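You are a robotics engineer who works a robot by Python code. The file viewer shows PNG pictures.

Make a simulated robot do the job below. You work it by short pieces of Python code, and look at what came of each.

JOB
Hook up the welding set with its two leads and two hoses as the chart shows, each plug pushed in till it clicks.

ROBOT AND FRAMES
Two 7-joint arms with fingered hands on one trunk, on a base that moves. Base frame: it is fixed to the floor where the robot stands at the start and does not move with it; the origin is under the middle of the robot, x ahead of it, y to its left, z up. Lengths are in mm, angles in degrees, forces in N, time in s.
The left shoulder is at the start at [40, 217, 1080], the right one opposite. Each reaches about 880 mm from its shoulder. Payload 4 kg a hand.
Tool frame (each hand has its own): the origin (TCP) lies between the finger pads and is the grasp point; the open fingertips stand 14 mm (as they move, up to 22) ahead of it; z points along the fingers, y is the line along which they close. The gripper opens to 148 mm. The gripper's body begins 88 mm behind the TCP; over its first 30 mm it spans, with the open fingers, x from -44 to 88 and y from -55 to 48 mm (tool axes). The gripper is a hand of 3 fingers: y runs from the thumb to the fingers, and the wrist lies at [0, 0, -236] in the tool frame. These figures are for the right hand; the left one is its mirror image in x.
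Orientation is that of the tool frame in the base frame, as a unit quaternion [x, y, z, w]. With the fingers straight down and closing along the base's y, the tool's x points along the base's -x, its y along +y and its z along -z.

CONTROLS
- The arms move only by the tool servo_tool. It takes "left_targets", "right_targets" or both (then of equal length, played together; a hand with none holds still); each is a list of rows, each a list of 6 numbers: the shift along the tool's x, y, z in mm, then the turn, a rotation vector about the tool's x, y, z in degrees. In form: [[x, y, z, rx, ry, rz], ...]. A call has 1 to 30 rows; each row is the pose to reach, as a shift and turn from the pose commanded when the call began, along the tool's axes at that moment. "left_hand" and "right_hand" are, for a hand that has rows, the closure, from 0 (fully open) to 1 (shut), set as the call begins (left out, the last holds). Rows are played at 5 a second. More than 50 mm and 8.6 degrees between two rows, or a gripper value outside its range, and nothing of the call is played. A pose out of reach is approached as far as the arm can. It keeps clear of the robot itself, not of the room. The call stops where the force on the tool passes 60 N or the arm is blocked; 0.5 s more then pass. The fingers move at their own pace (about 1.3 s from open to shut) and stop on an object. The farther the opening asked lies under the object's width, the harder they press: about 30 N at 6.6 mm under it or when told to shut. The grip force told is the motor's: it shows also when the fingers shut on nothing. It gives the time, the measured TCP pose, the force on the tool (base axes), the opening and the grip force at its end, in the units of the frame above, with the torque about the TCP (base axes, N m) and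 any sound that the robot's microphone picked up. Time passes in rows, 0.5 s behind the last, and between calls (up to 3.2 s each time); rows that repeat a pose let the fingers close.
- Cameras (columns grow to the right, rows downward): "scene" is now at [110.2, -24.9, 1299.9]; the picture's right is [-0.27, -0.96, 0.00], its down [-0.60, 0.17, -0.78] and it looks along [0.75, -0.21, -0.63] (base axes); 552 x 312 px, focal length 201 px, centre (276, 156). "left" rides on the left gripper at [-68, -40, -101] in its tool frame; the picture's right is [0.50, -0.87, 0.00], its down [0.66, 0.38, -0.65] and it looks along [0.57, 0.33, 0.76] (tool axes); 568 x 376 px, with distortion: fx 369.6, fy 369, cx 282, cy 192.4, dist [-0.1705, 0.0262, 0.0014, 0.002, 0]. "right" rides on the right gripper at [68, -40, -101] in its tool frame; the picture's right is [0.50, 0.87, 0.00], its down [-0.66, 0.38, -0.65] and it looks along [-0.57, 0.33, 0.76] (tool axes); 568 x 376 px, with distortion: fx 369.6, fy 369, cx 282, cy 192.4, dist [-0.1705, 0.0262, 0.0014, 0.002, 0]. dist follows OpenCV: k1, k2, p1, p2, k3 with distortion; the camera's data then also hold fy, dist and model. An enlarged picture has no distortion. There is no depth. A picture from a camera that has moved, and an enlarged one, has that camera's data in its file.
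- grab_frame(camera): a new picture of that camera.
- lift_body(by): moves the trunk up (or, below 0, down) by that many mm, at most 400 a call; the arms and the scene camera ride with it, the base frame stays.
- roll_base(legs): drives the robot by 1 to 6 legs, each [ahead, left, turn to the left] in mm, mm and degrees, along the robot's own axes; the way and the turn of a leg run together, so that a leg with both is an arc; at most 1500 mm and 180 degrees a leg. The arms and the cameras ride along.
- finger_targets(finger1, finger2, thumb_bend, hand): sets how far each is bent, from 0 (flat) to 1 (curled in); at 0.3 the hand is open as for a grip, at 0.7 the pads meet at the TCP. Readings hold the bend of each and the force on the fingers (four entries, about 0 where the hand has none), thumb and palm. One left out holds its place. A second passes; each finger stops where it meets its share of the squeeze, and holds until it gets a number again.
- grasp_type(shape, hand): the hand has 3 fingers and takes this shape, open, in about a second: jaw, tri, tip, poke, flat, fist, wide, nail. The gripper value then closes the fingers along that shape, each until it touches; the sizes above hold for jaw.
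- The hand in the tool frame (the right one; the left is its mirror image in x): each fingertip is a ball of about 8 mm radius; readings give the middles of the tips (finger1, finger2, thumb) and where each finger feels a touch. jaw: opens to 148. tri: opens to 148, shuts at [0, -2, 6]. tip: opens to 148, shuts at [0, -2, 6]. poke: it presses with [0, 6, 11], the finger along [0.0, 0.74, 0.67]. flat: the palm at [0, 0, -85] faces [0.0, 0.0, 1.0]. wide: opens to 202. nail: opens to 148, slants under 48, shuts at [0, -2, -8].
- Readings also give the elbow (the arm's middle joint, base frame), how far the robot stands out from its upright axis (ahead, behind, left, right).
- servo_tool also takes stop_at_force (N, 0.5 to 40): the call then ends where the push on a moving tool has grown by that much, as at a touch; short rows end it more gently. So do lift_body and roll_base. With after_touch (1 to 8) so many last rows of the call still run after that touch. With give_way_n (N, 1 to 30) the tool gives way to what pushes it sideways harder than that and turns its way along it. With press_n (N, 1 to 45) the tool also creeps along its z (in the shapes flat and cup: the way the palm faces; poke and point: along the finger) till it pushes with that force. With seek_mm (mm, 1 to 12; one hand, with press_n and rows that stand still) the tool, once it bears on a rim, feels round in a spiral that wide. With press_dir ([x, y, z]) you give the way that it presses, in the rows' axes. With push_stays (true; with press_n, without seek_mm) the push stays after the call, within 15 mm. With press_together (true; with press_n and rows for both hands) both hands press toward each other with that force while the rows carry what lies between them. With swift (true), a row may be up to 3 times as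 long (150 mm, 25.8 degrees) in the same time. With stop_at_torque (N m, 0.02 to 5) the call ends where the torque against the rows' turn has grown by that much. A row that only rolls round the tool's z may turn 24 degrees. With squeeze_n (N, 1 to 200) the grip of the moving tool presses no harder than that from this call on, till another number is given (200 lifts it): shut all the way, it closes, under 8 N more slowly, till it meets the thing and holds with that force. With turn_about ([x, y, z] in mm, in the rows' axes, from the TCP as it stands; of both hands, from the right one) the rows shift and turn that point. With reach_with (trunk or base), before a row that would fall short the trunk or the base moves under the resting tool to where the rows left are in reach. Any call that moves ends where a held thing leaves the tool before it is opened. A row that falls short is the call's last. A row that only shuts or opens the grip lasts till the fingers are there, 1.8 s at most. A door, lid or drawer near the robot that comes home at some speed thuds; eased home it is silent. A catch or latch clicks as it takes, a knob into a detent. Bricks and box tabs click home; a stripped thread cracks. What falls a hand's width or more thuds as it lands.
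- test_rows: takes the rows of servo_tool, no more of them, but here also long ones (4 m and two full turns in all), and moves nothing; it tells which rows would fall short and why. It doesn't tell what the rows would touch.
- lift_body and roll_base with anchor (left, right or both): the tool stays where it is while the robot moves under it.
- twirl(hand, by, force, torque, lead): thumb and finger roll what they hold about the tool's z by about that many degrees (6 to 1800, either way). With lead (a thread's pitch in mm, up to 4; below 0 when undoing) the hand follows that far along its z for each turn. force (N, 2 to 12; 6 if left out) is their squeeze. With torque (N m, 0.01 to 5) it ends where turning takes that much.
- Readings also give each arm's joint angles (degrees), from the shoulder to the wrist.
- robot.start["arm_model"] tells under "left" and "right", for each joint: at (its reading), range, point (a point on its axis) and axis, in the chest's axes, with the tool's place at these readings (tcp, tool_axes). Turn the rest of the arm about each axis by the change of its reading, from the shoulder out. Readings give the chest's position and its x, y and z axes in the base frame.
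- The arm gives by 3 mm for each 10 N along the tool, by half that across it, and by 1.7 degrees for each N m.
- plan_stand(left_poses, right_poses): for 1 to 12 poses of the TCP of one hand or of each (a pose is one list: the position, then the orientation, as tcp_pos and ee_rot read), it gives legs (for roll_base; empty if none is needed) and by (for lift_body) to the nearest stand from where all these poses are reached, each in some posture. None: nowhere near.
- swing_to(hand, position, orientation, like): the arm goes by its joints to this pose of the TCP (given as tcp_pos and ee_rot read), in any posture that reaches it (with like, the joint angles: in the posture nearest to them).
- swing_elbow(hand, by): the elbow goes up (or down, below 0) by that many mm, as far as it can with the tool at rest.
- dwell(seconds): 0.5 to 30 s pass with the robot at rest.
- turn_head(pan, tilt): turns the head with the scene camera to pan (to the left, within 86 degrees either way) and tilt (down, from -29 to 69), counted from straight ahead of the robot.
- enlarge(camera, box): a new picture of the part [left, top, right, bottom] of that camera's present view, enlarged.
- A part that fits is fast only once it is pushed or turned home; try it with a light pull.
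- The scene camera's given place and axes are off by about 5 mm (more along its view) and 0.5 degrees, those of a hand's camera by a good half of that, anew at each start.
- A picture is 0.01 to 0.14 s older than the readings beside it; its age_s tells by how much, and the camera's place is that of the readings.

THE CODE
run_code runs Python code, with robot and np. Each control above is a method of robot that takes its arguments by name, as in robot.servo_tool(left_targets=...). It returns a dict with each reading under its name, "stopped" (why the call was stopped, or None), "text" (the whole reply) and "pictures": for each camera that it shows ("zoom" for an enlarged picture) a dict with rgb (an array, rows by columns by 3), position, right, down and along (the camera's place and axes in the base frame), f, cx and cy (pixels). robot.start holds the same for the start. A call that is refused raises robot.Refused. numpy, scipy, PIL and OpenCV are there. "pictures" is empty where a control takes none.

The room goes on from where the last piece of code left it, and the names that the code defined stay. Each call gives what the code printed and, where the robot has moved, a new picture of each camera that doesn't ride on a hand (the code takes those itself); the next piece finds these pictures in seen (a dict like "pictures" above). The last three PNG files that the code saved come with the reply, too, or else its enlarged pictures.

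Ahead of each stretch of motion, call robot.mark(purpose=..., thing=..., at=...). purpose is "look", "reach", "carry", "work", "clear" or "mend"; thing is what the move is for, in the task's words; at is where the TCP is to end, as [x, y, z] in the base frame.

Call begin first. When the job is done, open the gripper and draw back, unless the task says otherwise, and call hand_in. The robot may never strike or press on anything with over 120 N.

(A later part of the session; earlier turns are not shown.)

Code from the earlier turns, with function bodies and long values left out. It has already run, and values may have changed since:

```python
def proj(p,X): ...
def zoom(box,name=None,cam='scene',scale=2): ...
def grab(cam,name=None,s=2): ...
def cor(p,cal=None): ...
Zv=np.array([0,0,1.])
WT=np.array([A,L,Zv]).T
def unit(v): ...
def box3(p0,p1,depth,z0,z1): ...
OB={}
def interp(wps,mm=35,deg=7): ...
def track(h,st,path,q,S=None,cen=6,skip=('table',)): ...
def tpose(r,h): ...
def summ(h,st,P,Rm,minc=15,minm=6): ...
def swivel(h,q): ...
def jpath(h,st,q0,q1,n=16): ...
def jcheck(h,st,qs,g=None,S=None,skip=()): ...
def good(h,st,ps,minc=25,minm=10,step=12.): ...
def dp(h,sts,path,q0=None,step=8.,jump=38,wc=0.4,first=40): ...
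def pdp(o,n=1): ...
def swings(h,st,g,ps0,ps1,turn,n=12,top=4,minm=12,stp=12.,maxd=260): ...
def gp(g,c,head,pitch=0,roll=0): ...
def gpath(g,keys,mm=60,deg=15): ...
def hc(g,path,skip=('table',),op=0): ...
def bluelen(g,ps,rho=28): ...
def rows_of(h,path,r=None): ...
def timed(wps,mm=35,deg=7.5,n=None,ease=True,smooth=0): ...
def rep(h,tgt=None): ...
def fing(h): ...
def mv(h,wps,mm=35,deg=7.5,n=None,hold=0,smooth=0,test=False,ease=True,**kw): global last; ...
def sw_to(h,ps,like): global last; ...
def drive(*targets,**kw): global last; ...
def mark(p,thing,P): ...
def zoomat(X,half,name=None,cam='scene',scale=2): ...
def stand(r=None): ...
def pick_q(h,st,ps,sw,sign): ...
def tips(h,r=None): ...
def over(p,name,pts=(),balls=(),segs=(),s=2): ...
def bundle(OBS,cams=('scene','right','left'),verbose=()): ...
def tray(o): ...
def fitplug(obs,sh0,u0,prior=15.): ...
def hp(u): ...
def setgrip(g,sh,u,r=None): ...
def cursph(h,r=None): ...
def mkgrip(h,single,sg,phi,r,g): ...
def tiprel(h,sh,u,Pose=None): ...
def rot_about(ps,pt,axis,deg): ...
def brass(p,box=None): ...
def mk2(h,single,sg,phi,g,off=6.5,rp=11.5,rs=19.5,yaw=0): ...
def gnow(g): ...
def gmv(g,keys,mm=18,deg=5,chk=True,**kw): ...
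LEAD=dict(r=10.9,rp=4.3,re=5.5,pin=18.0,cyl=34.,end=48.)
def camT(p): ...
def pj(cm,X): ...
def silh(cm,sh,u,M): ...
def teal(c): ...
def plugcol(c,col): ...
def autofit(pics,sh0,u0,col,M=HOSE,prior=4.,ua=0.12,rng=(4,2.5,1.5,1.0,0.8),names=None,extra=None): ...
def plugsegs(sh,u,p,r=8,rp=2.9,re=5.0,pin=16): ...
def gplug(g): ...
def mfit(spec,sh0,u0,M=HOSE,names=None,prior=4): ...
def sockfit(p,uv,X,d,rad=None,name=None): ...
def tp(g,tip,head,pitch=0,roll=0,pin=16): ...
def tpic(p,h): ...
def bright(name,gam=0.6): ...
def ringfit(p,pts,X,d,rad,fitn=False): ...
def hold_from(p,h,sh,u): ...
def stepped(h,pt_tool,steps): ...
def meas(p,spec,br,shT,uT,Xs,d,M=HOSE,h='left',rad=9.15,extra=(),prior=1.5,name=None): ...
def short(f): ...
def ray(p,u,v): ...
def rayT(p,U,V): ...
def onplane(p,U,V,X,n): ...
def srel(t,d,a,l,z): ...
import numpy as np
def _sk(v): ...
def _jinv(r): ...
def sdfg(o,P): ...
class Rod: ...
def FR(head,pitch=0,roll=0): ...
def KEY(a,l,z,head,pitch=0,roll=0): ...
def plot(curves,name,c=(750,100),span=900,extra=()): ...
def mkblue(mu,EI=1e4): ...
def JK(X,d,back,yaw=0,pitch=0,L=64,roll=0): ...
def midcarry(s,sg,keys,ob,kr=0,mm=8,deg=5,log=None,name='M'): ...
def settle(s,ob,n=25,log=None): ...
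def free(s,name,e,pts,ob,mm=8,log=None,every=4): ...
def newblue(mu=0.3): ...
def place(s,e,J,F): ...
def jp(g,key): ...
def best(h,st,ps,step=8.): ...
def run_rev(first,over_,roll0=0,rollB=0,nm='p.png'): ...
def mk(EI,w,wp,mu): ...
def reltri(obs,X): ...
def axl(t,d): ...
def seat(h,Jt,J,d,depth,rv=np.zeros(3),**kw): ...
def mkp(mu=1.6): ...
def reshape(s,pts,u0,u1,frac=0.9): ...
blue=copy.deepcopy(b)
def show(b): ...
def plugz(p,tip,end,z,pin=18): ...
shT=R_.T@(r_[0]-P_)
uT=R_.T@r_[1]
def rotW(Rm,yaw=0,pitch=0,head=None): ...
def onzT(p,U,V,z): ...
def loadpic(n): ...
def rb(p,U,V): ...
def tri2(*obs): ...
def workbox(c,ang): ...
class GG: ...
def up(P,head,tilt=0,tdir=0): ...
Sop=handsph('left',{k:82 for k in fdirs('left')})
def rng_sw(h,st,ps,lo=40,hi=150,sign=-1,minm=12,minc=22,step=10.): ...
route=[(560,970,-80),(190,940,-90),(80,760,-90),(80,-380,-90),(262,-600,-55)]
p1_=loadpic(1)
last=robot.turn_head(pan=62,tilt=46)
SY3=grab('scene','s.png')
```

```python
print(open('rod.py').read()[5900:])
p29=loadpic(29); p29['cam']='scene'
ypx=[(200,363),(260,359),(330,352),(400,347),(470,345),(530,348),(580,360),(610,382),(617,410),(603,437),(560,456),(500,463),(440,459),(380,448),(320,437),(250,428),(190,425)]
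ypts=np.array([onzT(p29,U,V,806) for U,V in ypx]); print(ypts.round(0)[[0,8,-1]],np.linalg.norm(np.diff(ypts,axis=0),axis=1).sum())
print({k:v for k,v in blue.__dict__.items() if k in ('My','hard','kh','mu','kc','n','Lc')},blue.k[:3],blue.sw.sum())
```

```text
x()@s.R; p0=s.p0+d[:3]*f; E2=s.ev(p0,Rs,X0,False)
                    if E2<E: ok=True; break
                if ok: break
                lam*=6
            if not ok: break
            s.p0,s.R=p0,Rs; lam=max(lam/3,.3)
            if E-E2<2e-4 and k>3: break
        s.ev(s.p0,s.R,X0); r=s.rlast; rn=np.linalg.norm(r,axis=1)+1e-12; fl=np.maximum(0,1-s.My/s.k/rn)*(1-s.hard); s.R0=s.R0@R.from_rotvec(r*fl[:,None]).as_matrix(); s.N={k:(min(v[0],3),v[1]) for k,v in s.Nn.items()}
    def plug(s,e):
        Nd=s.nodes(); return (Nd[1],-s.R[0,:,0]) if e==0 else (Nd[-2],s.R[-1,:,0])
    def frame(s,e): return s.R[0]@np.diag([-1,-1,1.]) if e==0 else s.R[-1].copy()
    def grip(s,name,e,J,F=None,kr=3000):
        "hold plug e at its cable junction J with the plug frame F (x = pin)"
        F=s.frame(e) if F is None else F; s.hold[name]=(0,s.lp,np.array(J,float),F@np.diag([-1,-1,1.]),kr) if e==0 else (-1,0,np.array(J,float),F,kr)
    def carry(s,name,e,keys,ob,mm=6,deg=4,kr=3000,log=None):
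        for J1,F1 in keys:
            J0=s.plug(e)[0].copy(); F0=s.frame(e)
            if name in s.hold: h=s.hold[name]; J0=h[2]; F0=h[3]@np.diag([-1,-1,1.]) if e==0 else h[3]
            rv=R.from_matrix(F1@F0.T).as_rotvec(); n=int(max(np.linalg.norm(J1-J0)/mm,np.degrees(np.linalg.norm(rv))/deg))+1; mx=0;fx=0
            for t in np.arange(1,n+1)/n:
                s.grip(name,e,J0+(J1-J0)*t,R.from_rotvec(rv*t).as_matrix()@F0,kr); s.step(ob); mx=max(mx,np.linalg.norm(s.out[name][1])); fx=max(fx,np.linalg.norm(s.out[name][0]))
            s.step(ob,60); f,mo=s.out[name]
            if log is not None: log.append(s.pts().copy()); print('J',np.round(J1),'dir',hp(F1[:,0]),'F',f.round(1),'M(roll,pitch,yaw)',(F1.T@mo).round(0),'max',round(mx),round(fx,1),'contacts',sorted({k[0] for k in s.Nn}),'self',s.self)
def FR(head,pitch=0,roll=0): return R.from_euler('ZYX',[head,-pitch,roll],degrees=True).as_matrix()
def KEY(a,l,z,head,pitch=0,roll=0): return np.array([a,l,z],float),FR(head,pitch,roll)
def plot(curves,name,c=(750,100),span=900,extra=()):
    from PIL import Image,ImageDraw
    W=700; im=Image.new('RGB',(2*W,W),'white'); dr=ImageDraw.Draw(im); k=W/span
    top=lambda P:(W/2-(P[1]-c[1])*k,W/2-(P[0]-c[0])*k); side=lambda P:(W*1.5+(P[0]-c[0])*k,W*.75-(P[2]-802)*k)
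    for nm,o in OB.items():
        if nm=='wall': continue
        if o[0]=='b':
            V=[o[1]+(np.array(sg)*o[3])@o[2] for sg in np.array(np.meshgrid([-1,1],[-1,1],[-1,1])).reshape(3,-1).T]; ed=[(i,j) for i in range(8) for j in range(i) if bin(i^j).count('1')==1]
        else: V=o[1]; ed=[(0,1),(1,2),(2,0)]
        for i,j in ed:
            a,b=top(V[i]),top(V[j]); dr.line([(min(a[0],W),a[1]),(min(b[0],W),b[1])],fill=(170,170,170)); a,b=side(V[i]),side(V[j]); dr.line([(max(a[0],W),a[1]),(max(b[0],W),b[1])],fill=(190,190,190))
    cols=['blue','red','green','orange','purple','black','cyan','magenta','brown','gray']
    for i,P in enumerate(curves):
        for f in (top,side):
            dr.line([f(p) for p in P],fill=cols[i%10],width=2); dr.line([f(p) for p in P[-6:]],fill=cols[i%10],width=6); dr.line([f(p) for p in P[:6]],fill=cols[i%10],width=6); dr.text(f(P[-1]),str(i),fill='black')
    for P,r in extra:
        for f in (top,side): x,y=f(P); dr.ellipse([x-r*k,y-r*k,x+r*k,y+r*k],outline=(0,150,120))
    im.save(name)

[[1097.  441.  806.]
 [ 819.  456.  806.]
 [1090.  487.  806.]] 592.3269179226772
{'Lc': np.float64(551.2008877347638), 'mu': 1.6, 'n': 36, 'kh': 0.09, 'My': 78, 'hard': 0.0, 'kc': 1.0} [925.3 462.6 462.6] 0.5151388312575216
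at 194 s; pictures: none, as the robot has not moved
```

```python
import copy,time
Pn,Rn=tpose(last,'left'); Jh=Pn+Rn@(shT-48*uT); uh=Rn@unit(np.array([0.99,-0.1,-0.03])); print(Jh,hp(uh))
def mky(EI,wp,My=78,mu=1.6):
    s=Rod(ypts,7.5,12,ds=17,EI=EI,w=6e-4,wp=wp,rc=3.2,rp=10.5,lp=66,mu=mu); s.My=My; s.kh=0.09; return s
def hang(s):
    s.p0=s.p0+np.array([0,-1200,0]); J0=s.plug(0)[0]; 
    s.carry('h',0,[(J0+np.array([0,0,0.]),FR(7.5,30)),(Jh,FR(*hp(uh)))],{},mm=60,deg=10); 
    for i in range(6): s.step({},60)
    return s
obsY=[(790,5),(778,90),(765,190),(766,250),(768,295),(750,320),(700,340),(655,362),(628,395),(620,422)]
def pxs(p,P): 
    c=cor(p); return np.array([proj(c,WT@x) for x in P])*2
t0=time.time(); segs=[]
for EI,wp in [(7500,.15),(7500,.3),(4000,.2),(12000,.25)]:
    s=hang(mky(EI,wp)); U=pxs(SY3,s.pts()); dd=[np.linalg.norm(U-o,axis=1).min() for o in obsY]; print(EI,wp,(s.pts()[-1]).round(0),np.round(dd),round(time.time()-t0)); segs.append(list(s.pts()))
over(SY3,'s.png',segs=segs)
```

```text
[ 773.5 -747.2 1482.5] (1.5, 57.9)
7500 0.15 [ 799. -601. 1027.] [  3.  10.  33.  50.  36.  10.  20.  53.  86. 106.] 3
7500 0.3 [ 748. -659.  947.] [ 3.  9. 29. 48. 32. 10.  7. 18. 24. 44.] 5
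4000 0.2 [ 738. -677.  910.] [ 3.  5. 15. 31. 14.  3.  7.  7.  8. 26.] 8
12000 0.25 [ 810. -614. 1047.] [  4.  12.  37.  55.  41.  14.  20.  58.  93. 116.] 10
at 194 s; pictures: s.png
```

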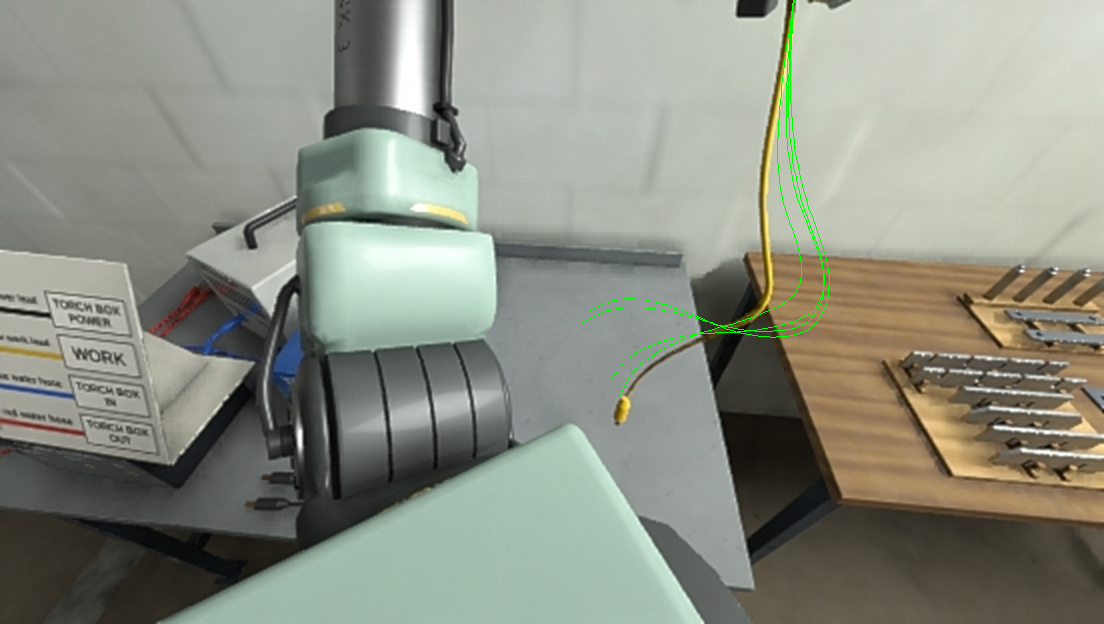

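```python
def mky(EI,wp,w=6e-4,My=78,mu=1.6):
    s=Rod(ypts,7.5,12,ds=17,EI=EI,w=w,wp=wp,rc=3.2,rp=10.5,lp=66,mu=mu); s.My=My; s.kh=0.09; return s
segs=[];YS={}
for EI,wp,w in [(4000,.35,6e-4),(4000,.35,1.2e-3),(2500,.3,6e-4),(4000,.5,1e-3)]:
    s=hang(mky(EI,wp,w)); U=pxs(SY3,s.pts()); dd=[np.linalg.norm(U-o,axis=1).min() for o in obsY]; print(EI,wp,w,(s.pts()[-1]).round(0),np.round(dd),round(s.sw.sum(),2)); segs.append(list(s.pts())); YS[EI,wp,w]=s
over(SY3,'s.png',segs=segs)
print(onzT(SY3,620,422,869))
```

```text
4000 0.35 0.0006 [ 733. -713.  883.] [ 2.  3.  7. 20.  4.  9.  4.  6. 13. 22.] 1.05
4000 0.35 0.0012 [ 739. -713.  870.] [ 2.  4.  4.  4. 11. 20. 11.  3. 11. 20.] 1.41
2500 0.3 0.0006 [ 738. -726.  866.] [ 2.  4.  5.  3. 12. 20.  9.  8. 17. 25.] 0.95
4000 0.5 0.001 [ 738. -728.  864.] [ 2.  5.  6.  1. 13. 21.  9.  8. 18. 26.] 1.59
[ 712.3 -682.5  869. ]
at 194 s; pictures: s.png
```

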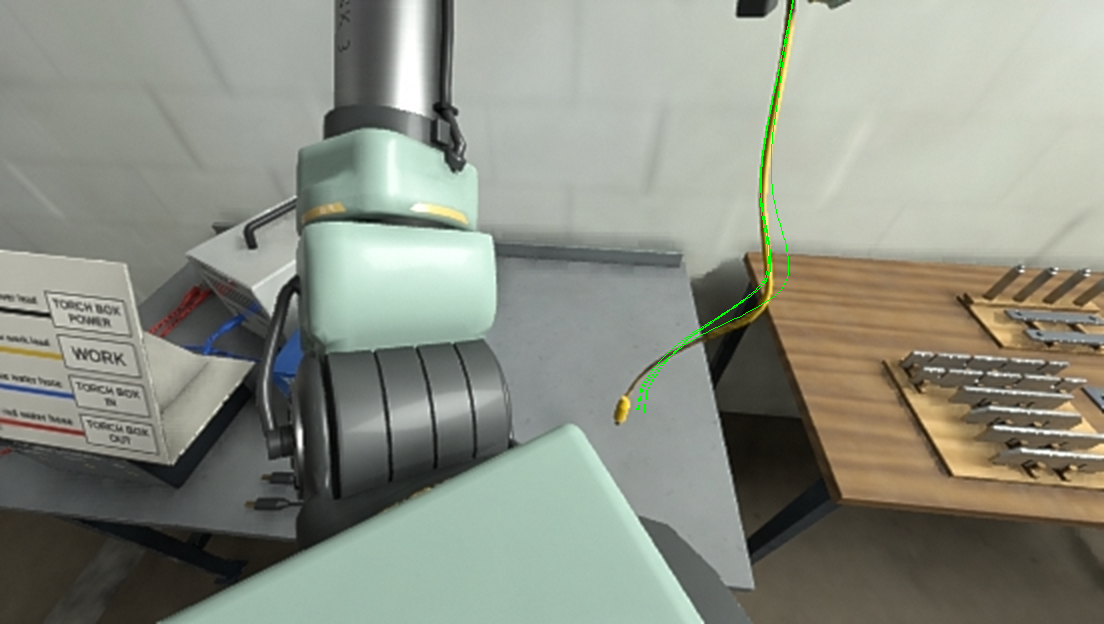

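```python
OB['table']=box3((492,-885),(492,510),763,770,802)
yel=hang(mky(4000,.35,8e-4))
obY={k:OB[k] for k in ('table','inverter','work','splash')}
def simlay(keys,nm,s0=None,e=0):
    s=copy.deepcopy(s0 or yel); log=[s.pts().copy()]; s.carry('h',e,keys,obY,mm=14,deg=6,log=log); plot(log,nm,c=(850,-500),span=900); print('free plug',s.plug(1-e)[0].round(0),hp(s.plug(1-e)[1])); return s
t0=time.time()
sA=simlay([KEY(740,-640,1400,5,58),KEY(850,-650,1250,10,55),KEY(960,-640,1050,20,40),KEY(990,-560,880,27,15),KEY(980,-520,813,27,0)],'p1.png')
sB=simlay([KEY(740,-620,1400,5,58),KEY(900,-560,1250,10,55),KEY(1030,-520,1050,20,40),KEY(1050,-500,880,27,15),KEY(1020,-500,813,27,0)],'p2.png')
print(time.time()-t0)
```

```text
J [ 740. -640. 1400.] dir (5.0, 58.0) F [ 0.  -0.  -1.1] M(roll,pitch,yaw) [ -2. -23.   4.] max 26 1.2 contacts ['table'] self 0
J [ 850. -650. 1250.] dir (10.0, 55.0) F [ 0.1 -0.1 -0.8] M(roll,pitch,yaw) [  0. -24.  22.] max 34 1.0 contacts ['table'] self 0
J [ 960. -640. 1050.] dir (20.0, 40.0) F [ 0.   0.  -0.4] M(roll,pitch,yaw) [-10.  -8.  17.] max 36 0.8 contacts ['table'] self 0
J [ 990. -560.  880.] dir (27.0, 15.0) F [ 0.1  0.3 -0.1] M(roll,pitch,yaw) [-34.  23.  18.] max 45 0.3 contacts ['table'] self 0
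J [ 980. -520.  813.] dir (27.0, 0.0) F [ 0.2  0.4 -0.3] M(roll,pitch,yaw) [-28.  22.  29.] max 47 0.5 contacts ['table'] self 0
free plug [ 729. -585.  819.] (155.6, -9.1)
J [ 740. -620. 1400.] dir (5.0, 58.0) F [ 0.  -0.  -1.1] M(roll,pitch,yaw) [ -2. -23.   4.] max 26 1.2 contacts ['table'] self 0
J [ 900. -560. 1250.] dir (10.0, 55.0) F [ 0.1 -0.  -0.8] M(roll,pitch,yaw) [  4. -32.  16.] max 37 1.0 contacts ['table'] self 0
J [1030. -520. 1050.] dir (20.0, 40.0) F [-0.  -0.  -0.4] M(roll,pitch,yaw) [-8. -9. 15.] max 38 0.8 contacts ['table'] self 0
J [1050. -500.  880.] dir (27.0, 15.0) F [-0.1  0.5  0.3] M(roll,pitch,yaw) [-37.  48. -11.] max 62 0.6 contacts ['table'] self 0
J [1020. -500.  813.] dir (27.0, 0.0) F [-0.1  0.7  0.3] M(roll,pitch,yaw) [-45.  39. -17.] max 62 0.7 contacts ['table'] self 0
free plug [ 751. -580.  811.] (174.4, 2.3)
14.005927085876465
at 194 s; pictures: p1.png, p2.png
```

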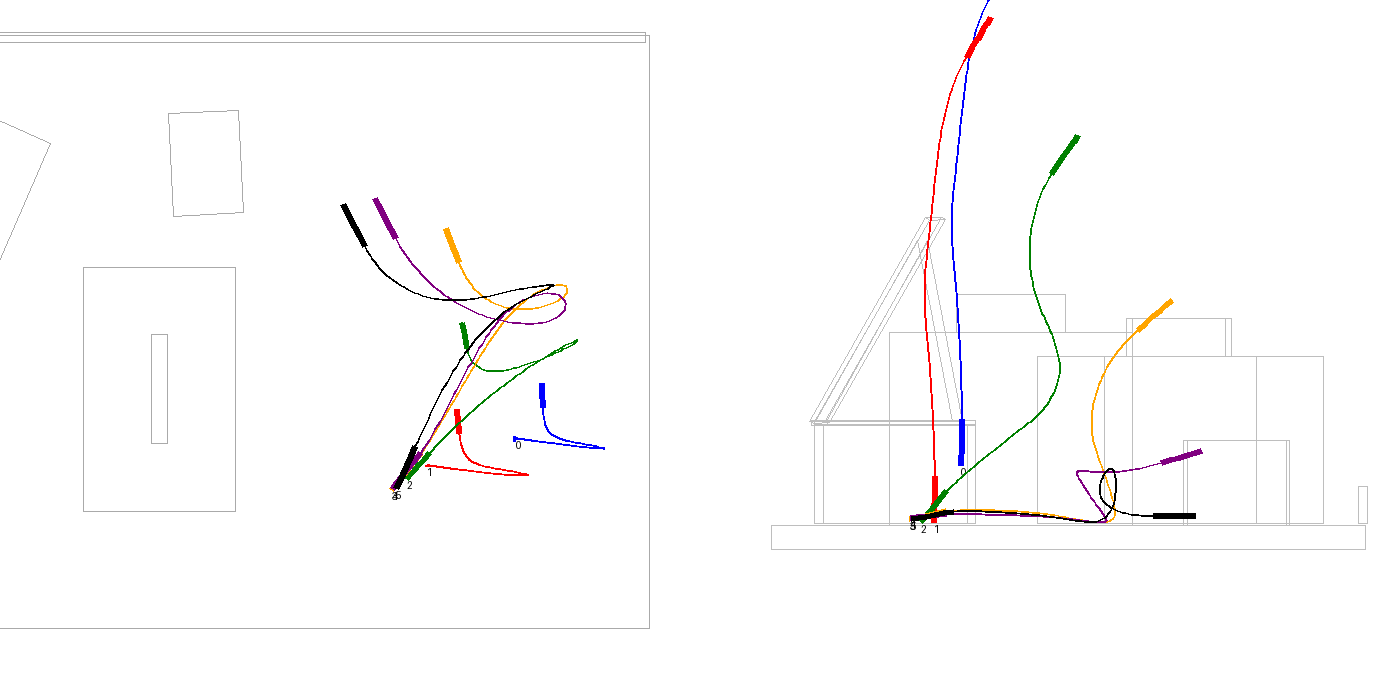

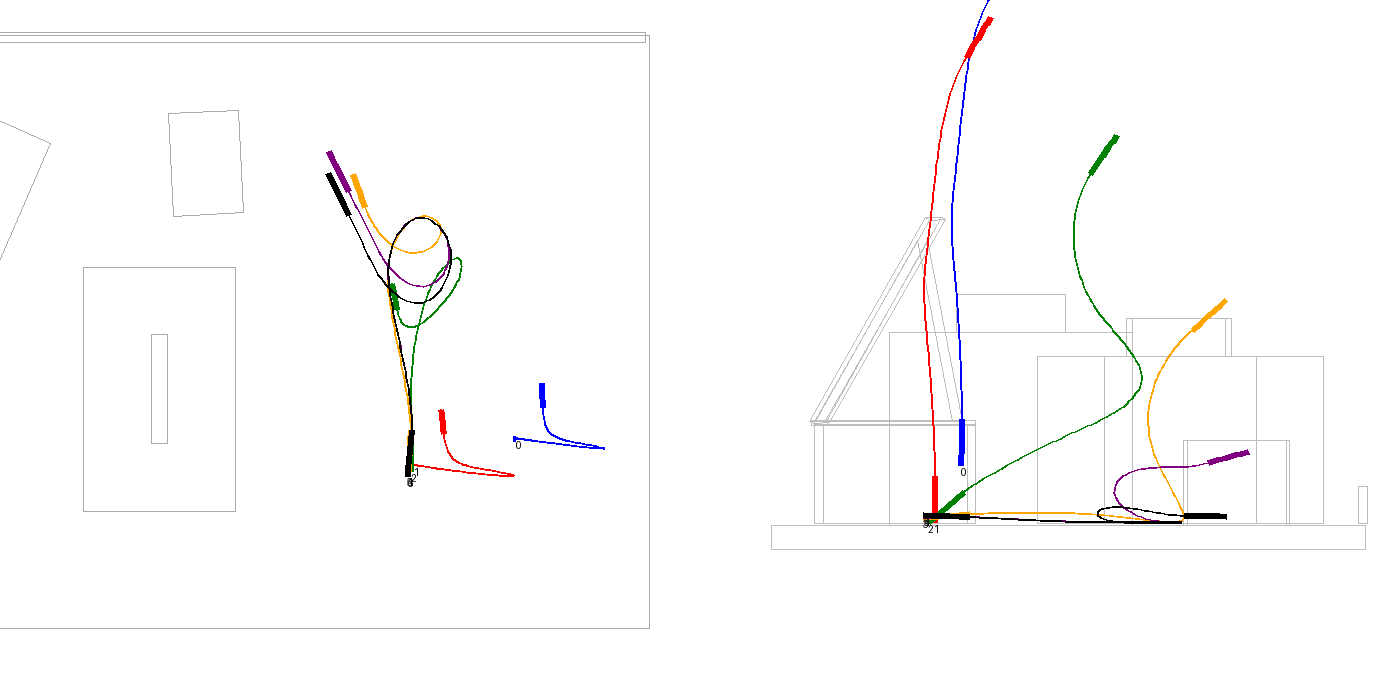

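```python
sA=simlay([KEY(800,-580,1430,10,58),KEY(800,-640,1300,25,60),KEY(800,-740,1130,45,55),KEY(900,-690,960,45,28),KEY(960,-610,860,42,8),KEY(965,-590,813,40,0)],'p1.png')
sB=simlay([KEY(800,-620,1425,15,58),KEY(790,-660,1300,35,60),KEY(800,-700,1130,50,55),KEY(900,-620,960,48,28),KEY(950,-530,860,42,8),KEY(960,-510,813,40,0)],'p2.png')
```

```text
J [ 800. -580. 1430.] dir (10.0, 58.0) F [-0.  -0.  -1.2] M(roll,pitch,yaw) [ -2. -25.   3.] max 26 1.2 contacts [] self 0
J [ 800. -640. 1300.] dir (25.0, 60.0) F [ 0.  -0.1 -0.8] M(roll,pitch,yaw) [-4. -9. 15.] max 25 1.1 contacts ['table'] self 0
J [ 800. -740. 1130.] dir (45.0, 55.0) F [ 0.  -0.1 -0.8] M(roll,pitch,yaw) [ -5. -10.  11.] max 18 0.8 contacts ['table'] self 0
J [ 900. -690.  960.] dir (45.0, 28.0) F [ 0.2  0.3 -0.4] M(roll,pitch,yaw) [  4. -10.  18.] max 21 0.8 contacts ['table'] self 0
J [ 960. -610.  860.] dir (42.0, 8.0) F [-0.2 -0.4 -0.6] M(roll,pitch,yaw) [ 3. -0. 20.] max 20 0.7 contacts ['table'] self 0
J [ 965. -590.  813.] dir (40.0, 0.0) F [-0.2 -0.5 -0.5] M(roll,pitch,yaw) [ 1.  4. 25.] max 26 0.7 contacts ['table'] self 0
free plug [ 762. -607.  811.] (101.9, 2.0)
J [ 800. -620. 1425.] dir (15.0, 58.0) F [ 0.  -0.  -1.2] M(roll,pitch,yaw) [ -2. -25.   3.] max 26 1.2 contacts [] self 0
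J [ 790. -660. 1300.] dir (35.0, 60.0) F [ 0.  -0.1 -0.8] M(roll,pitch,yaw) [-5. -7. 14.] max 25 1.2 contacts ['table'] self 0
J [ 800. -700. 1130.] dir (50.0, 55.0) F [ 0.  -0.1 -0.8] M(roll,pitch,yaw) [-5. -6. 14.] max 18 0.8 contacts ['table'] self 0
J [ 900. -620.  960.] dir (48.0, 28.0) F [ 0.  -0.2 -0.6] M(roll,pitch,yaw) [ 2. -4. 24.] max 25 0.8 contacts ['table'] self 0
J [ 950. -530.  860.] dir (42.0, 8.0) F [-0.  -0.4 -0.6] M(roll,pitch,yaw) [ 3. -1. 35.] max 34 0.7 contacts ['table'] self 0
J [ 960. -510.  813.] dir (40.0, 0.0) F [-0.  -0.5 -0.5] M(roll,pitch,yaw) [ 1.  4. 39.] max 39 0.7 contacts ['table'] self 0
free plug [ 750. -577.  811.] (117.8, 2.0)
at 194 s; pictures: p1.png, p2.png
```

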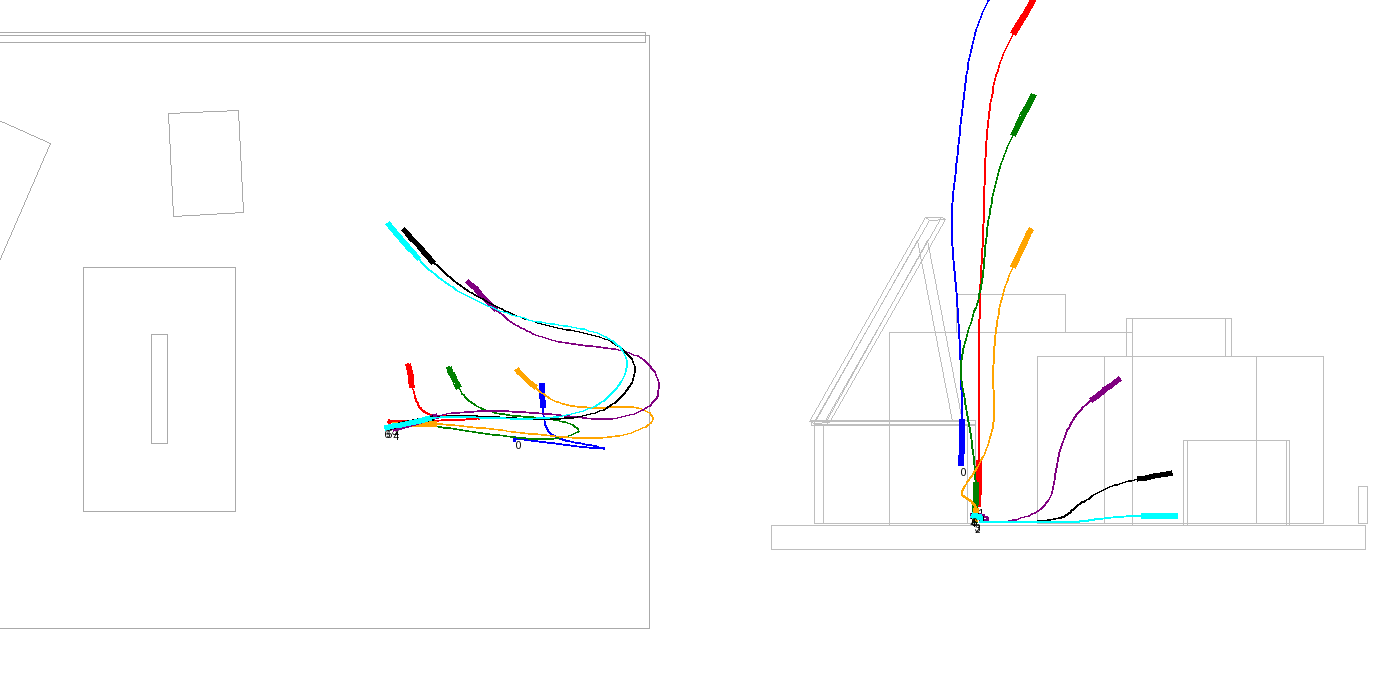

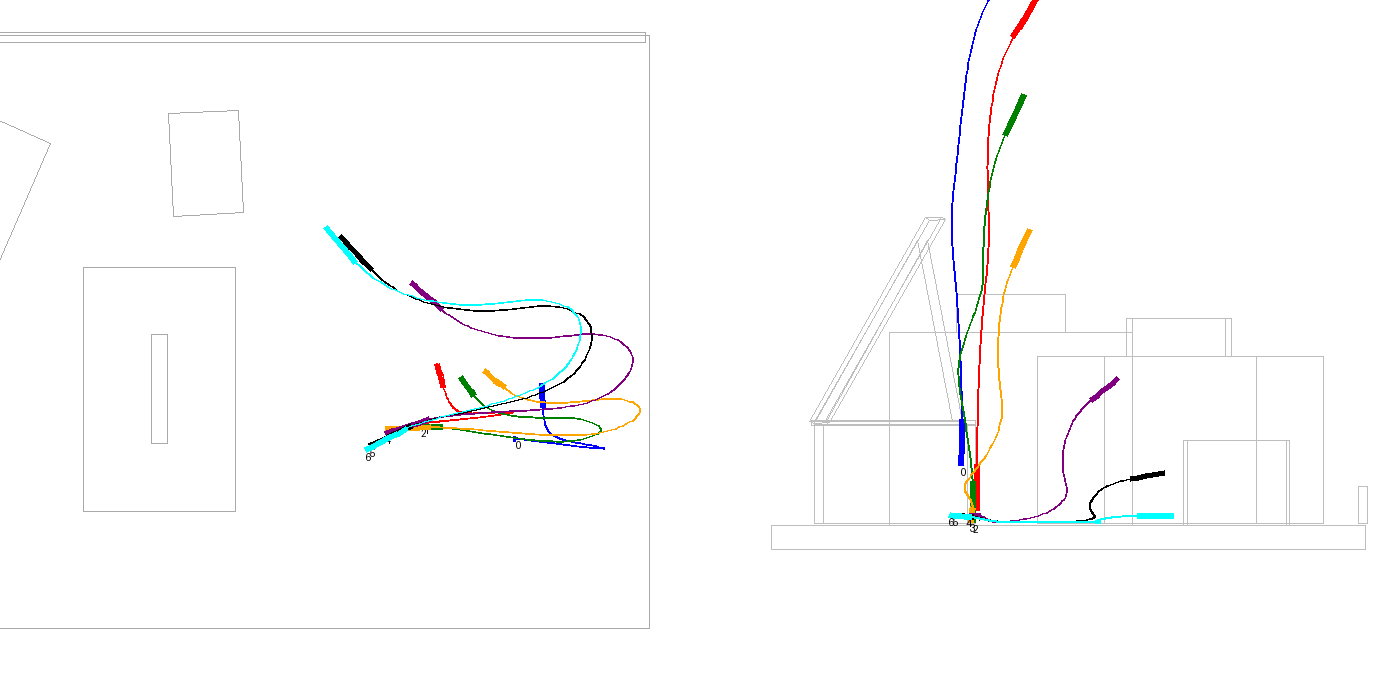

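```python
L1=zoom([230,110,470,269],'z1.png','left'); P_,R_=tpic(L1,'left')
r_=mfit([(L1,dict(rear=[(303,295),(325,292),(360,265),(384,232),(380,208)],ring=[(348,452),(380,465),(430,452),(480,420)],sh=[(560,669),(605,687),(655,676),(705,640),(730,590),(733,555)],side=[(400,513),(460,572),(520,630),(680,465),(705,502)],pin=[(648,680),(675,708),(718,623),(745,658)],tiprim=[(700,722),(738,702)]))],P_+R_@shT,R_@uT,M=LEAD,names=['z1.png'])
shT=R_.T@(r_[0]-P_); uT=R_.T@r_[1]; print(shT,uT.round(3).tolist(),shT-48*uT)
gY=GG('left',shT,uT)
keys=[KEY(795,-590,1425,18,58),KEY(790,-620,1300,35,60),KEY(800,-660,1130,50,55),KEY(890,-595,960,48,28),KEY(945,-525,860,45,8),KEY(955,-510,822,45,0)]
wps=[jp(gY,k) for k in keys]
st=stand(); q=np.array(last['left_joint angles'])
path=interp([tpose(last,'left')]+wps,30,6)
for zz in (1318,1230):
    o=track('left',st[:3]+(zz,),path,q,S=cursph('left')); print({k:v for k,v in o.items() if k!='q'}); print(o['q'][::4].round(0),[round(swivel('left',x)) for x in o['q'][::4]])
print(robot.test_rows(left_targets=rows_of('left',wps))['text'])
```

```text
fit res [0.2, 0.0, 0.2, 0.1, 0.3, 0.2, 0.2, 0.1, 0.0, 0.5, 0.1, 0.3, 0.3, 0.0, 0.2, 0.1, 0.1, 0.5, 0.1, 0.2, 0.3, 0.1, 0.1, 0.1, 0.2, 0.3] sd [1.1 0.4 0.4 0.  0. ]
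sh [ 800.  -748.5 1523.9] (3.1, 56.8) moved [-1.7  0.6  4. ]
[ 48.6 -11.2   3.4] [0.993, -0.118, -0.008] [ 1.  -5.5  3.8]
{'err': 30.4, 'arm': (93.3, 'inverter', 10, 30), 'hand': (111.2, 'inverter', 31, 30), 'marg': 3}
[[ 161.   43. -120.  120.  143. -141.   68.]
 [ 167.   47. -133.  130.  160. -158.   94.]
 [ 159.   42. -144.  135.  159. -152.  112.]
 [ 138.   38. -144.  130.  151. -143.  126.]
 [ 119.   36. -143.  117.  140. -131.  125.]
 [ 102.   59. -127.  114.  116. -125.  108.]
 [  79.   74. -107.  103.   94.  -98.   74.]
 [  61.   78.  -99.   82.   98.  -65.   31.]] [113, 114, 125, 129, 131, 113, 109, 119]
{'err': 76.4, 'arm': (69.1, 'inverter', 9, 30), 'hand': (111.2, 'inverter', 31, 30), 'marg': 3}
[[ 165.   38. -118.  104.  148. -146.   57.]
 [ 167.   40. -132.  110.  154. -152.   73.]
 [ 167.   42. -140.  126.  154. -151.   94.]
 [ 151.   41. -140.  128.  154. -146.  115.]
 [ 132.   36. -144.  117.  152. -138.  122.]
 [ 120.   59. -133.  117.  130. -132.  109.]
 [  97.   78. -112.  109.  107. -113.   77.]
 [  79.   85. -104.   91.  104.  -81.   36.]] [113, 118, 122, 125, 131, 112, 102, 109]
left hand would fall short: row 1 (row 1: joint 1, 5 at its end (1 is at the shoulder); short by 39.0 mm and 6.0 degrees; another posture of the arm reaches the last pose; with reach_with the robot looks for a place from which the rows are in reach)
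left fingertips at the last pose, as now bent (base frame): [[744.0, -800.0, 827.0], [754.0, -800.0, 827.0], [739.0, -781.0, 823.0]]
at 200 s; pictures: scene, z1.png
```

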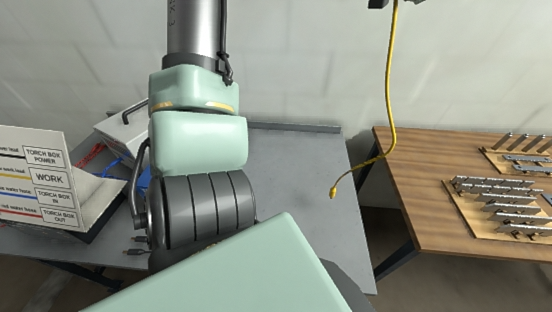

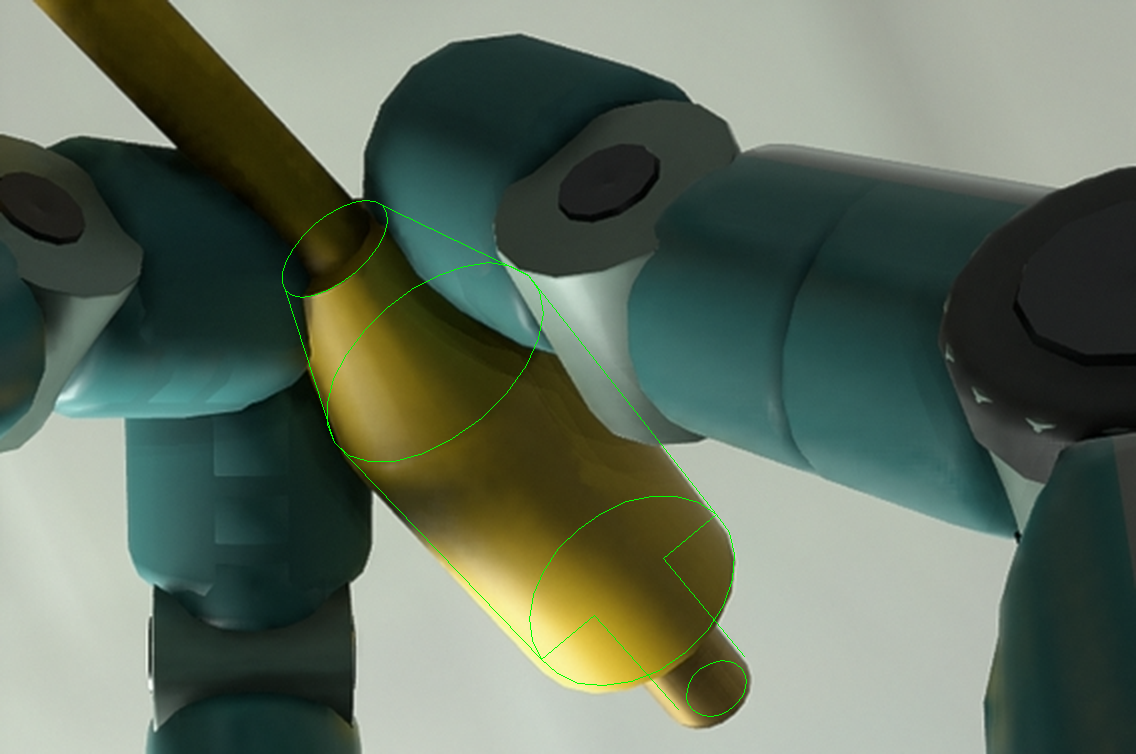

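```python
for keys in ([KEY(850,-660,1420,5,52),KEY(850,-650,1300,20,52),KEY(845,-680,1130,42,50),KEY(905,-610,960,46,28),KEY(945,-530,860,45,8),KEY(955,-510,822,45,0)],
             [KEY(870,-650,1420,0,50),KEY(860,-640,1300,15,50),KEY(850,-670,1130,38,46),KEY(905,-610,960,45,26),KEY(945,-530,860,45,8),KEY(955,-510,822,45,0)]):
    wps=[jp(gY,k) for k in keys]
    path=interp([tpose(last,'left')]+wps,30,6)
    o=track('left',st,path,q,S=cursph('left')); print({k:v for k,v in o.items() if k!='q'}); print(o['q'][::4].round(0),[round(swivel('left',x)) for x in o['q'][::4]])
sB=simlay(keys,'p2.png')
```

```text
{'err': 0.0, 'arm': (93.2, 'inverter', 10, 29), 'hand': (111.2, 'inverter', 31, 29), 'marg': 4}
[[ 158.   45. -117.  119.  141. -141.   65.]
 [ 162.   54. -130.  121.  140. -144.   63.]
 [ 154.   52. -140.  128.  135. -139.   83.]
 [ 135.   46. -142.  124.  130. -133.  102.]
 [ 115.   47. -136.  113.  124. -128.  108.]
 [  94.   64. -118.  108.  105. -117.   91.]
 [  74.   74. -104.   97.   92.  -89.   62.]
 [  57.   77.  -97.   75.  105.  -60.   21.]] [109, 102, 114, 123, 121, 109, 110, 121]
{'err': 0.0, 'arm': (93.2, 'inverter', 10, 30), 'hand': (111.2, 'inverter', 31, 30), 'marg': 8}
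[[ 157.   46. -116.  119.  141. -141.   63.]
 [ 160.   58. -124.  120.  138. -144.   56.]
 [ 156.   60. -134.  127.  135. -143.   71.]
 [ 141.   55. -139.  128.  129. -137.   92.]
 [ 119.   49. -136.  117.  125. -129.  106.]
 [  99.   64. -119.  111.  108. -120.   92.]
 [  78.   73. -106.  100.   94.  -96.   68.]
 [  61.   78.  -98.   81.   98.  -65.   32.]] [107, 95, 101, 113, 119, 108, 108, 118]
J [ 870. -650. 1420.] dir (0.0, 50.0) F [-0.  -0.  -1.2] M(roll,pitch,yaw) [ -2. -32.   3.] max 32 1.2 contacts [] self 0
J [ 860. -640. 1300.] dir (15.0, 50.0) F [-0.  -0.1 -0.8] M(roll,pitch,yaw) [ -5. -10.  14.] max 32 1.1 contacts ['table'] self 0
J [ 850. -670. 1130.] dir (38.0, 46.0) F [-0.  -0.1 -0.8] M(roll,pitch,yaw) [-5. -9. 13.] max 18 0.8 contacts ['table'] self 0
J [ 905. -610.  960.] dir (45.0, 26.0) F [-0.  -0.3 -0.7] M(roll,pitch,yaw) [ 0. -5. 23.] max 23 0.8 contacts ['table'] self 0
J [ 945. -530.  860.] dir (45.0, 8.0) F [-0.1 -0.5 -0.6] M(roll,pitch,yaw) [ 3. -0. 29.] max 28 0.8 contacts ['table'] self 0
J [ 955. -510.  822.] dir (45.0, 0.0) F [-0.1 -0.5 -0.5] M(roll,pitch,yaw) [ 2.  1. 30.] max 30 0.8 contacts ['table'] self 0
free plug [ 823. -544.  811.] (87.4, 2.0)
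at 200 s; pictures: p2.png
```

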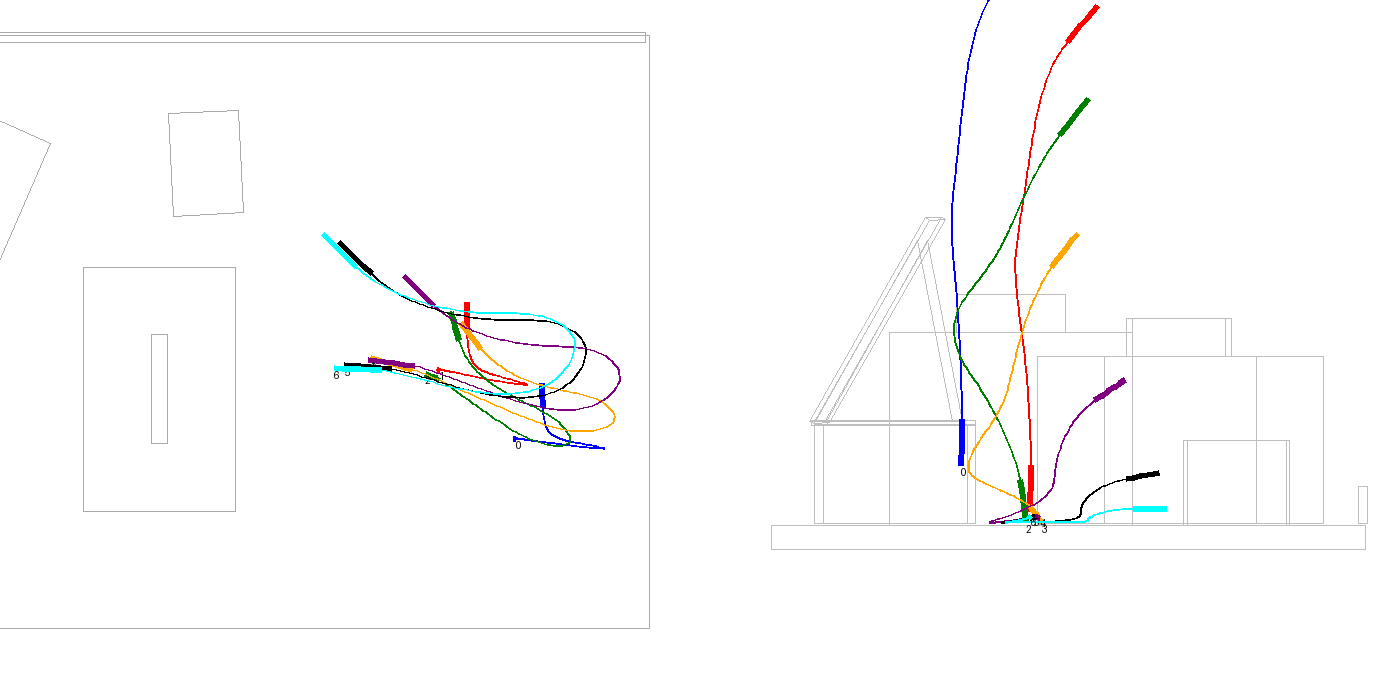

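```python
keys=[KEY(870,-650,1420,0,50),KEY(860,-640,1300,15,50),KEY(850,-670,1130,38,46),KEY(905,-615,960,48,26),KEY(945,-540,850,50,6)]
wps=[jp(gY,k) for k in keys]
mark('carry','yellow work lead',(950,-535,818))
mv('left',wps,mm=26,deg=6,smooth=12)
fing('left')
SY3=grab('scene','s.png'); L1=grab('left','l.png')
```

```text
left stop None t 208.0 P [ 950.7 -545.3  853.4] F [-0.3  0.3  0.1] T [-0.  0. -0.] q [  71.   76. -113.   78.  103.  -60.   32.] sw 123 elbow [ 796. -394. 1271.] err [ 2.8 -0.3 -0.2] 0.15
  >> left_touch: [-, -, [1.6, -13.7, 3.8]]
  >> left joints allow a turn about the tool's z of: [200.0, -140.0]
  >> stops so far: 1
left tips [[-1.0, 3.8, 2.3], [7.2, 6.1, 1.5], [0.6, -17.5, 5.2]] bend [0.73, 0.71, 0.64] ff [0.0, 0.1, 0.0, 0.1, 15.6, 0.0] w 18.2 gf 21.1
at 208 s; pictures: scene, s.png, l.png
```

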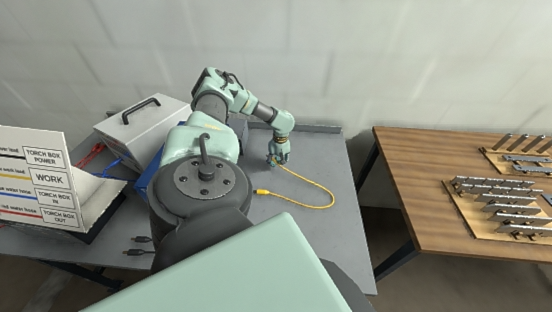

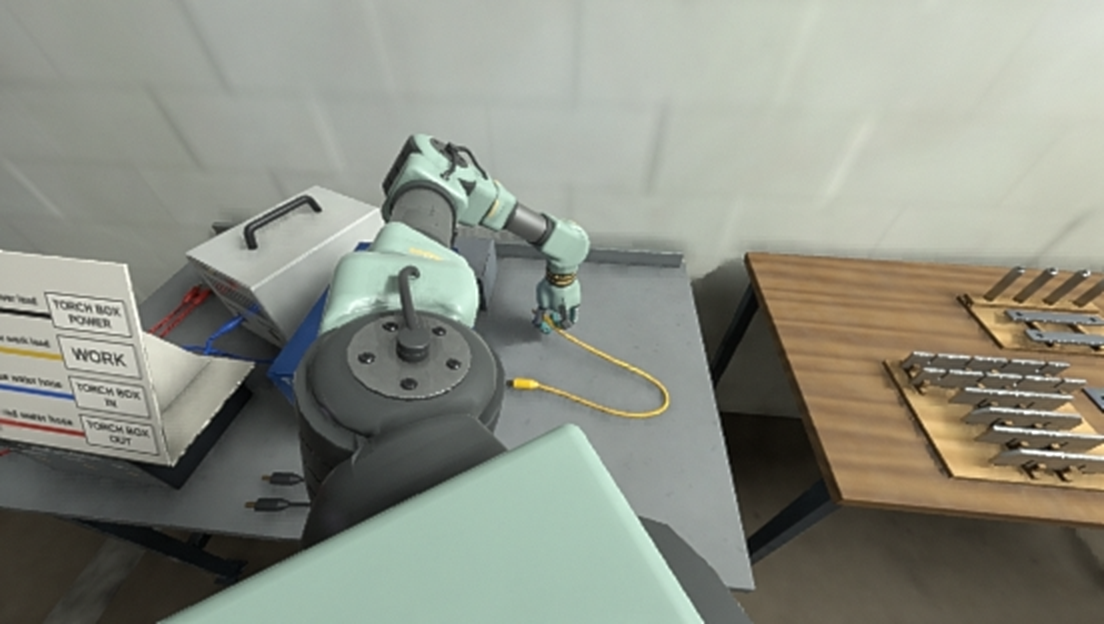

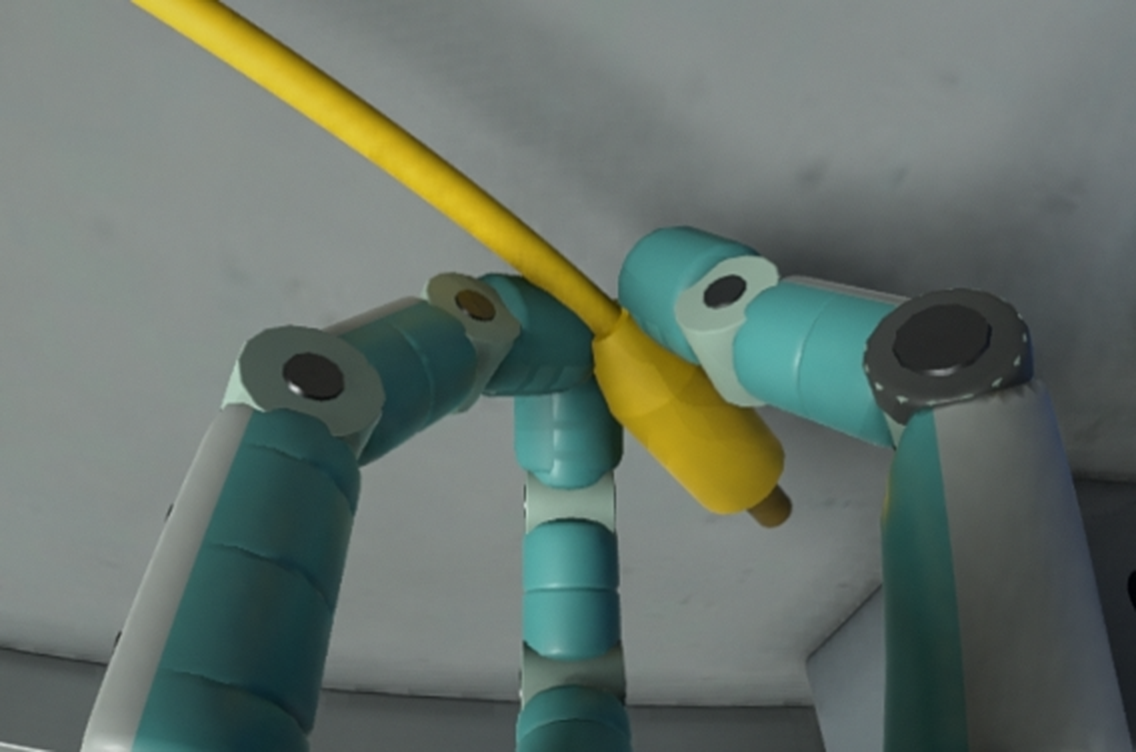

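```python
ps=jp(gY,KEY(950,-535,808,50,0))
mv('left',[(ps[0]+Zv*12,ps[1]),ps],mm=6,deg=2,ease=False,stop_at_force=3)
fing('left'); print(tips('left'))
st=stand(); q=np.array(last['left_joint angles']); P0,R0=tpose(last,'left')
hv=up((1045,-338,962),120,5,200)
wps=[(P0+Zv*30,R0),up((1000,-480,930),70,2,200),up((1040,-400,962),108,4,200),hv]
path=interp([(P0,R0)]+wps,30,6)
o=track('left',st,path,q,S=Sop); print({k:v for k,v in o.items() if k!='q'}); print(o['q'][::4].round(0),[round(swivel('left',x)) for x in o['q'][::4]],o['q'][-1].round(0))
```

```text
left stop stopped in row 8 (left hand): the force on the tool changed by as much as was asked; the commanded pose now lies on the row's line, as far along as the tool got t 210.6 P [ 952.1 -539.3  814.1] F [-1.  -0.8  1.1] T [0. 0. 0.] q [  62.   72. -110.   67.  116.  -51.   14.] sw 129 elbow [ 795. -406. 1246.] err [-1.   0.4  2.3] 0.36
  >> left_touch: [-, -, [2.3, -14.0, 4.3]]
  >> left joints allow a turn about the tool's z of: [190.0, -170.0]
  >> stops so far: 1
  >> stopped in row 8 (left hand): the force on the tool changed by as much as was asked; the commanded pose now lies on the row's line, as far along as the tool got
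left tips [[-1.0, 3.8, 2.3], [7.2, 6.1, 1.5], [-0.2, -16.7, 4.4]] bend [0.73, 0.71, 0.64] ff [0.0, 0.1, 0.1, 0.0, 19.4, 0.0] w 17.7 gf 25.3
[array([ 954. , -542.8,  811.8]), array([ 961.5, -538.8,  812.6]), array([ 940.4, -527.4,  809.6])]
{'err': 0.0, 'arm': (113.4, 'inverter', 12, 15), 'hand': (22.0, 'inverter', 18, 15), 'marg': 36}
[[  65.   75. -107.   71.  114.  -57.   19.]
 [  66.   83.  -97.   71.  116.  -69.   37.]
 [  64.   86.  -92.   65.  119.  -74.   51.]
 [  61.   87.  -87.   57.  122.  -76.   64.]] [124, 116, 114, 113] [ 56.  89. -88.  50. 128. -72.  64.]
at 211 s; pictures: scene
```

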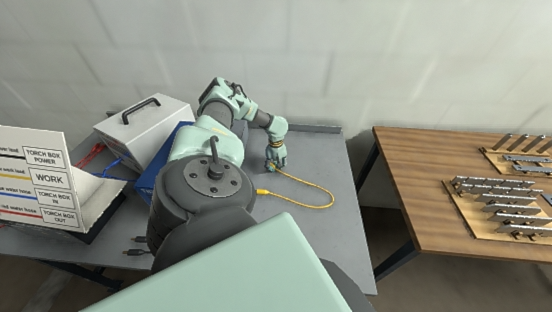

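```python
mark('clear','yellow work lead plug',P0+Zv*30)
last=robot.servo_tool(left_targets=[[0,0,0,0,0,0],[0,0,-4,0,0,0],[0,0,-16,0,0,0]],left_hand=0.6)
mark('reach','WORK box',(1045,-344,875))
wps=[(P0+np.array([8,8,45.]),R0),up((1005,-490,935),72,2,200),up((1045,-425,965),112,4,200)]
mv('left',wps,mm=28,deg=7.5,smooth=10,left_hand=0.0)
fing('left')
LW1=grab('left','l.png'); SY3=zoomat((900,-600,810),70,'z1.png')
```

```text
left stop None t 215.3 P [1046.2 -426.8  964.5] F [-0.5  0.6  0.5] T [-0. -0. -0.] q [  76.   85. -102.   56.  123.  -78.   70.] sw 113 elbow [ 780. -348. 1299.] err [ 1.2 -1.8 -0.5] 0.79
  >> left joints allow a turn about the tool's z of: [240.0, -100.0]
  >> stops so far: 1
left tips [[-70.6, 41.1, 5.9], [71.6, 41.0, 6.4], [0.0, -81.6, 5.4]] bend [0.3, 0.3, 0.3] ff [0.0, 0.1, 0.0, 0.0, 0.0, 0.0] w 147.9 gf 0.1
at 215 s; pictures: scene, l.png, z1.png
```

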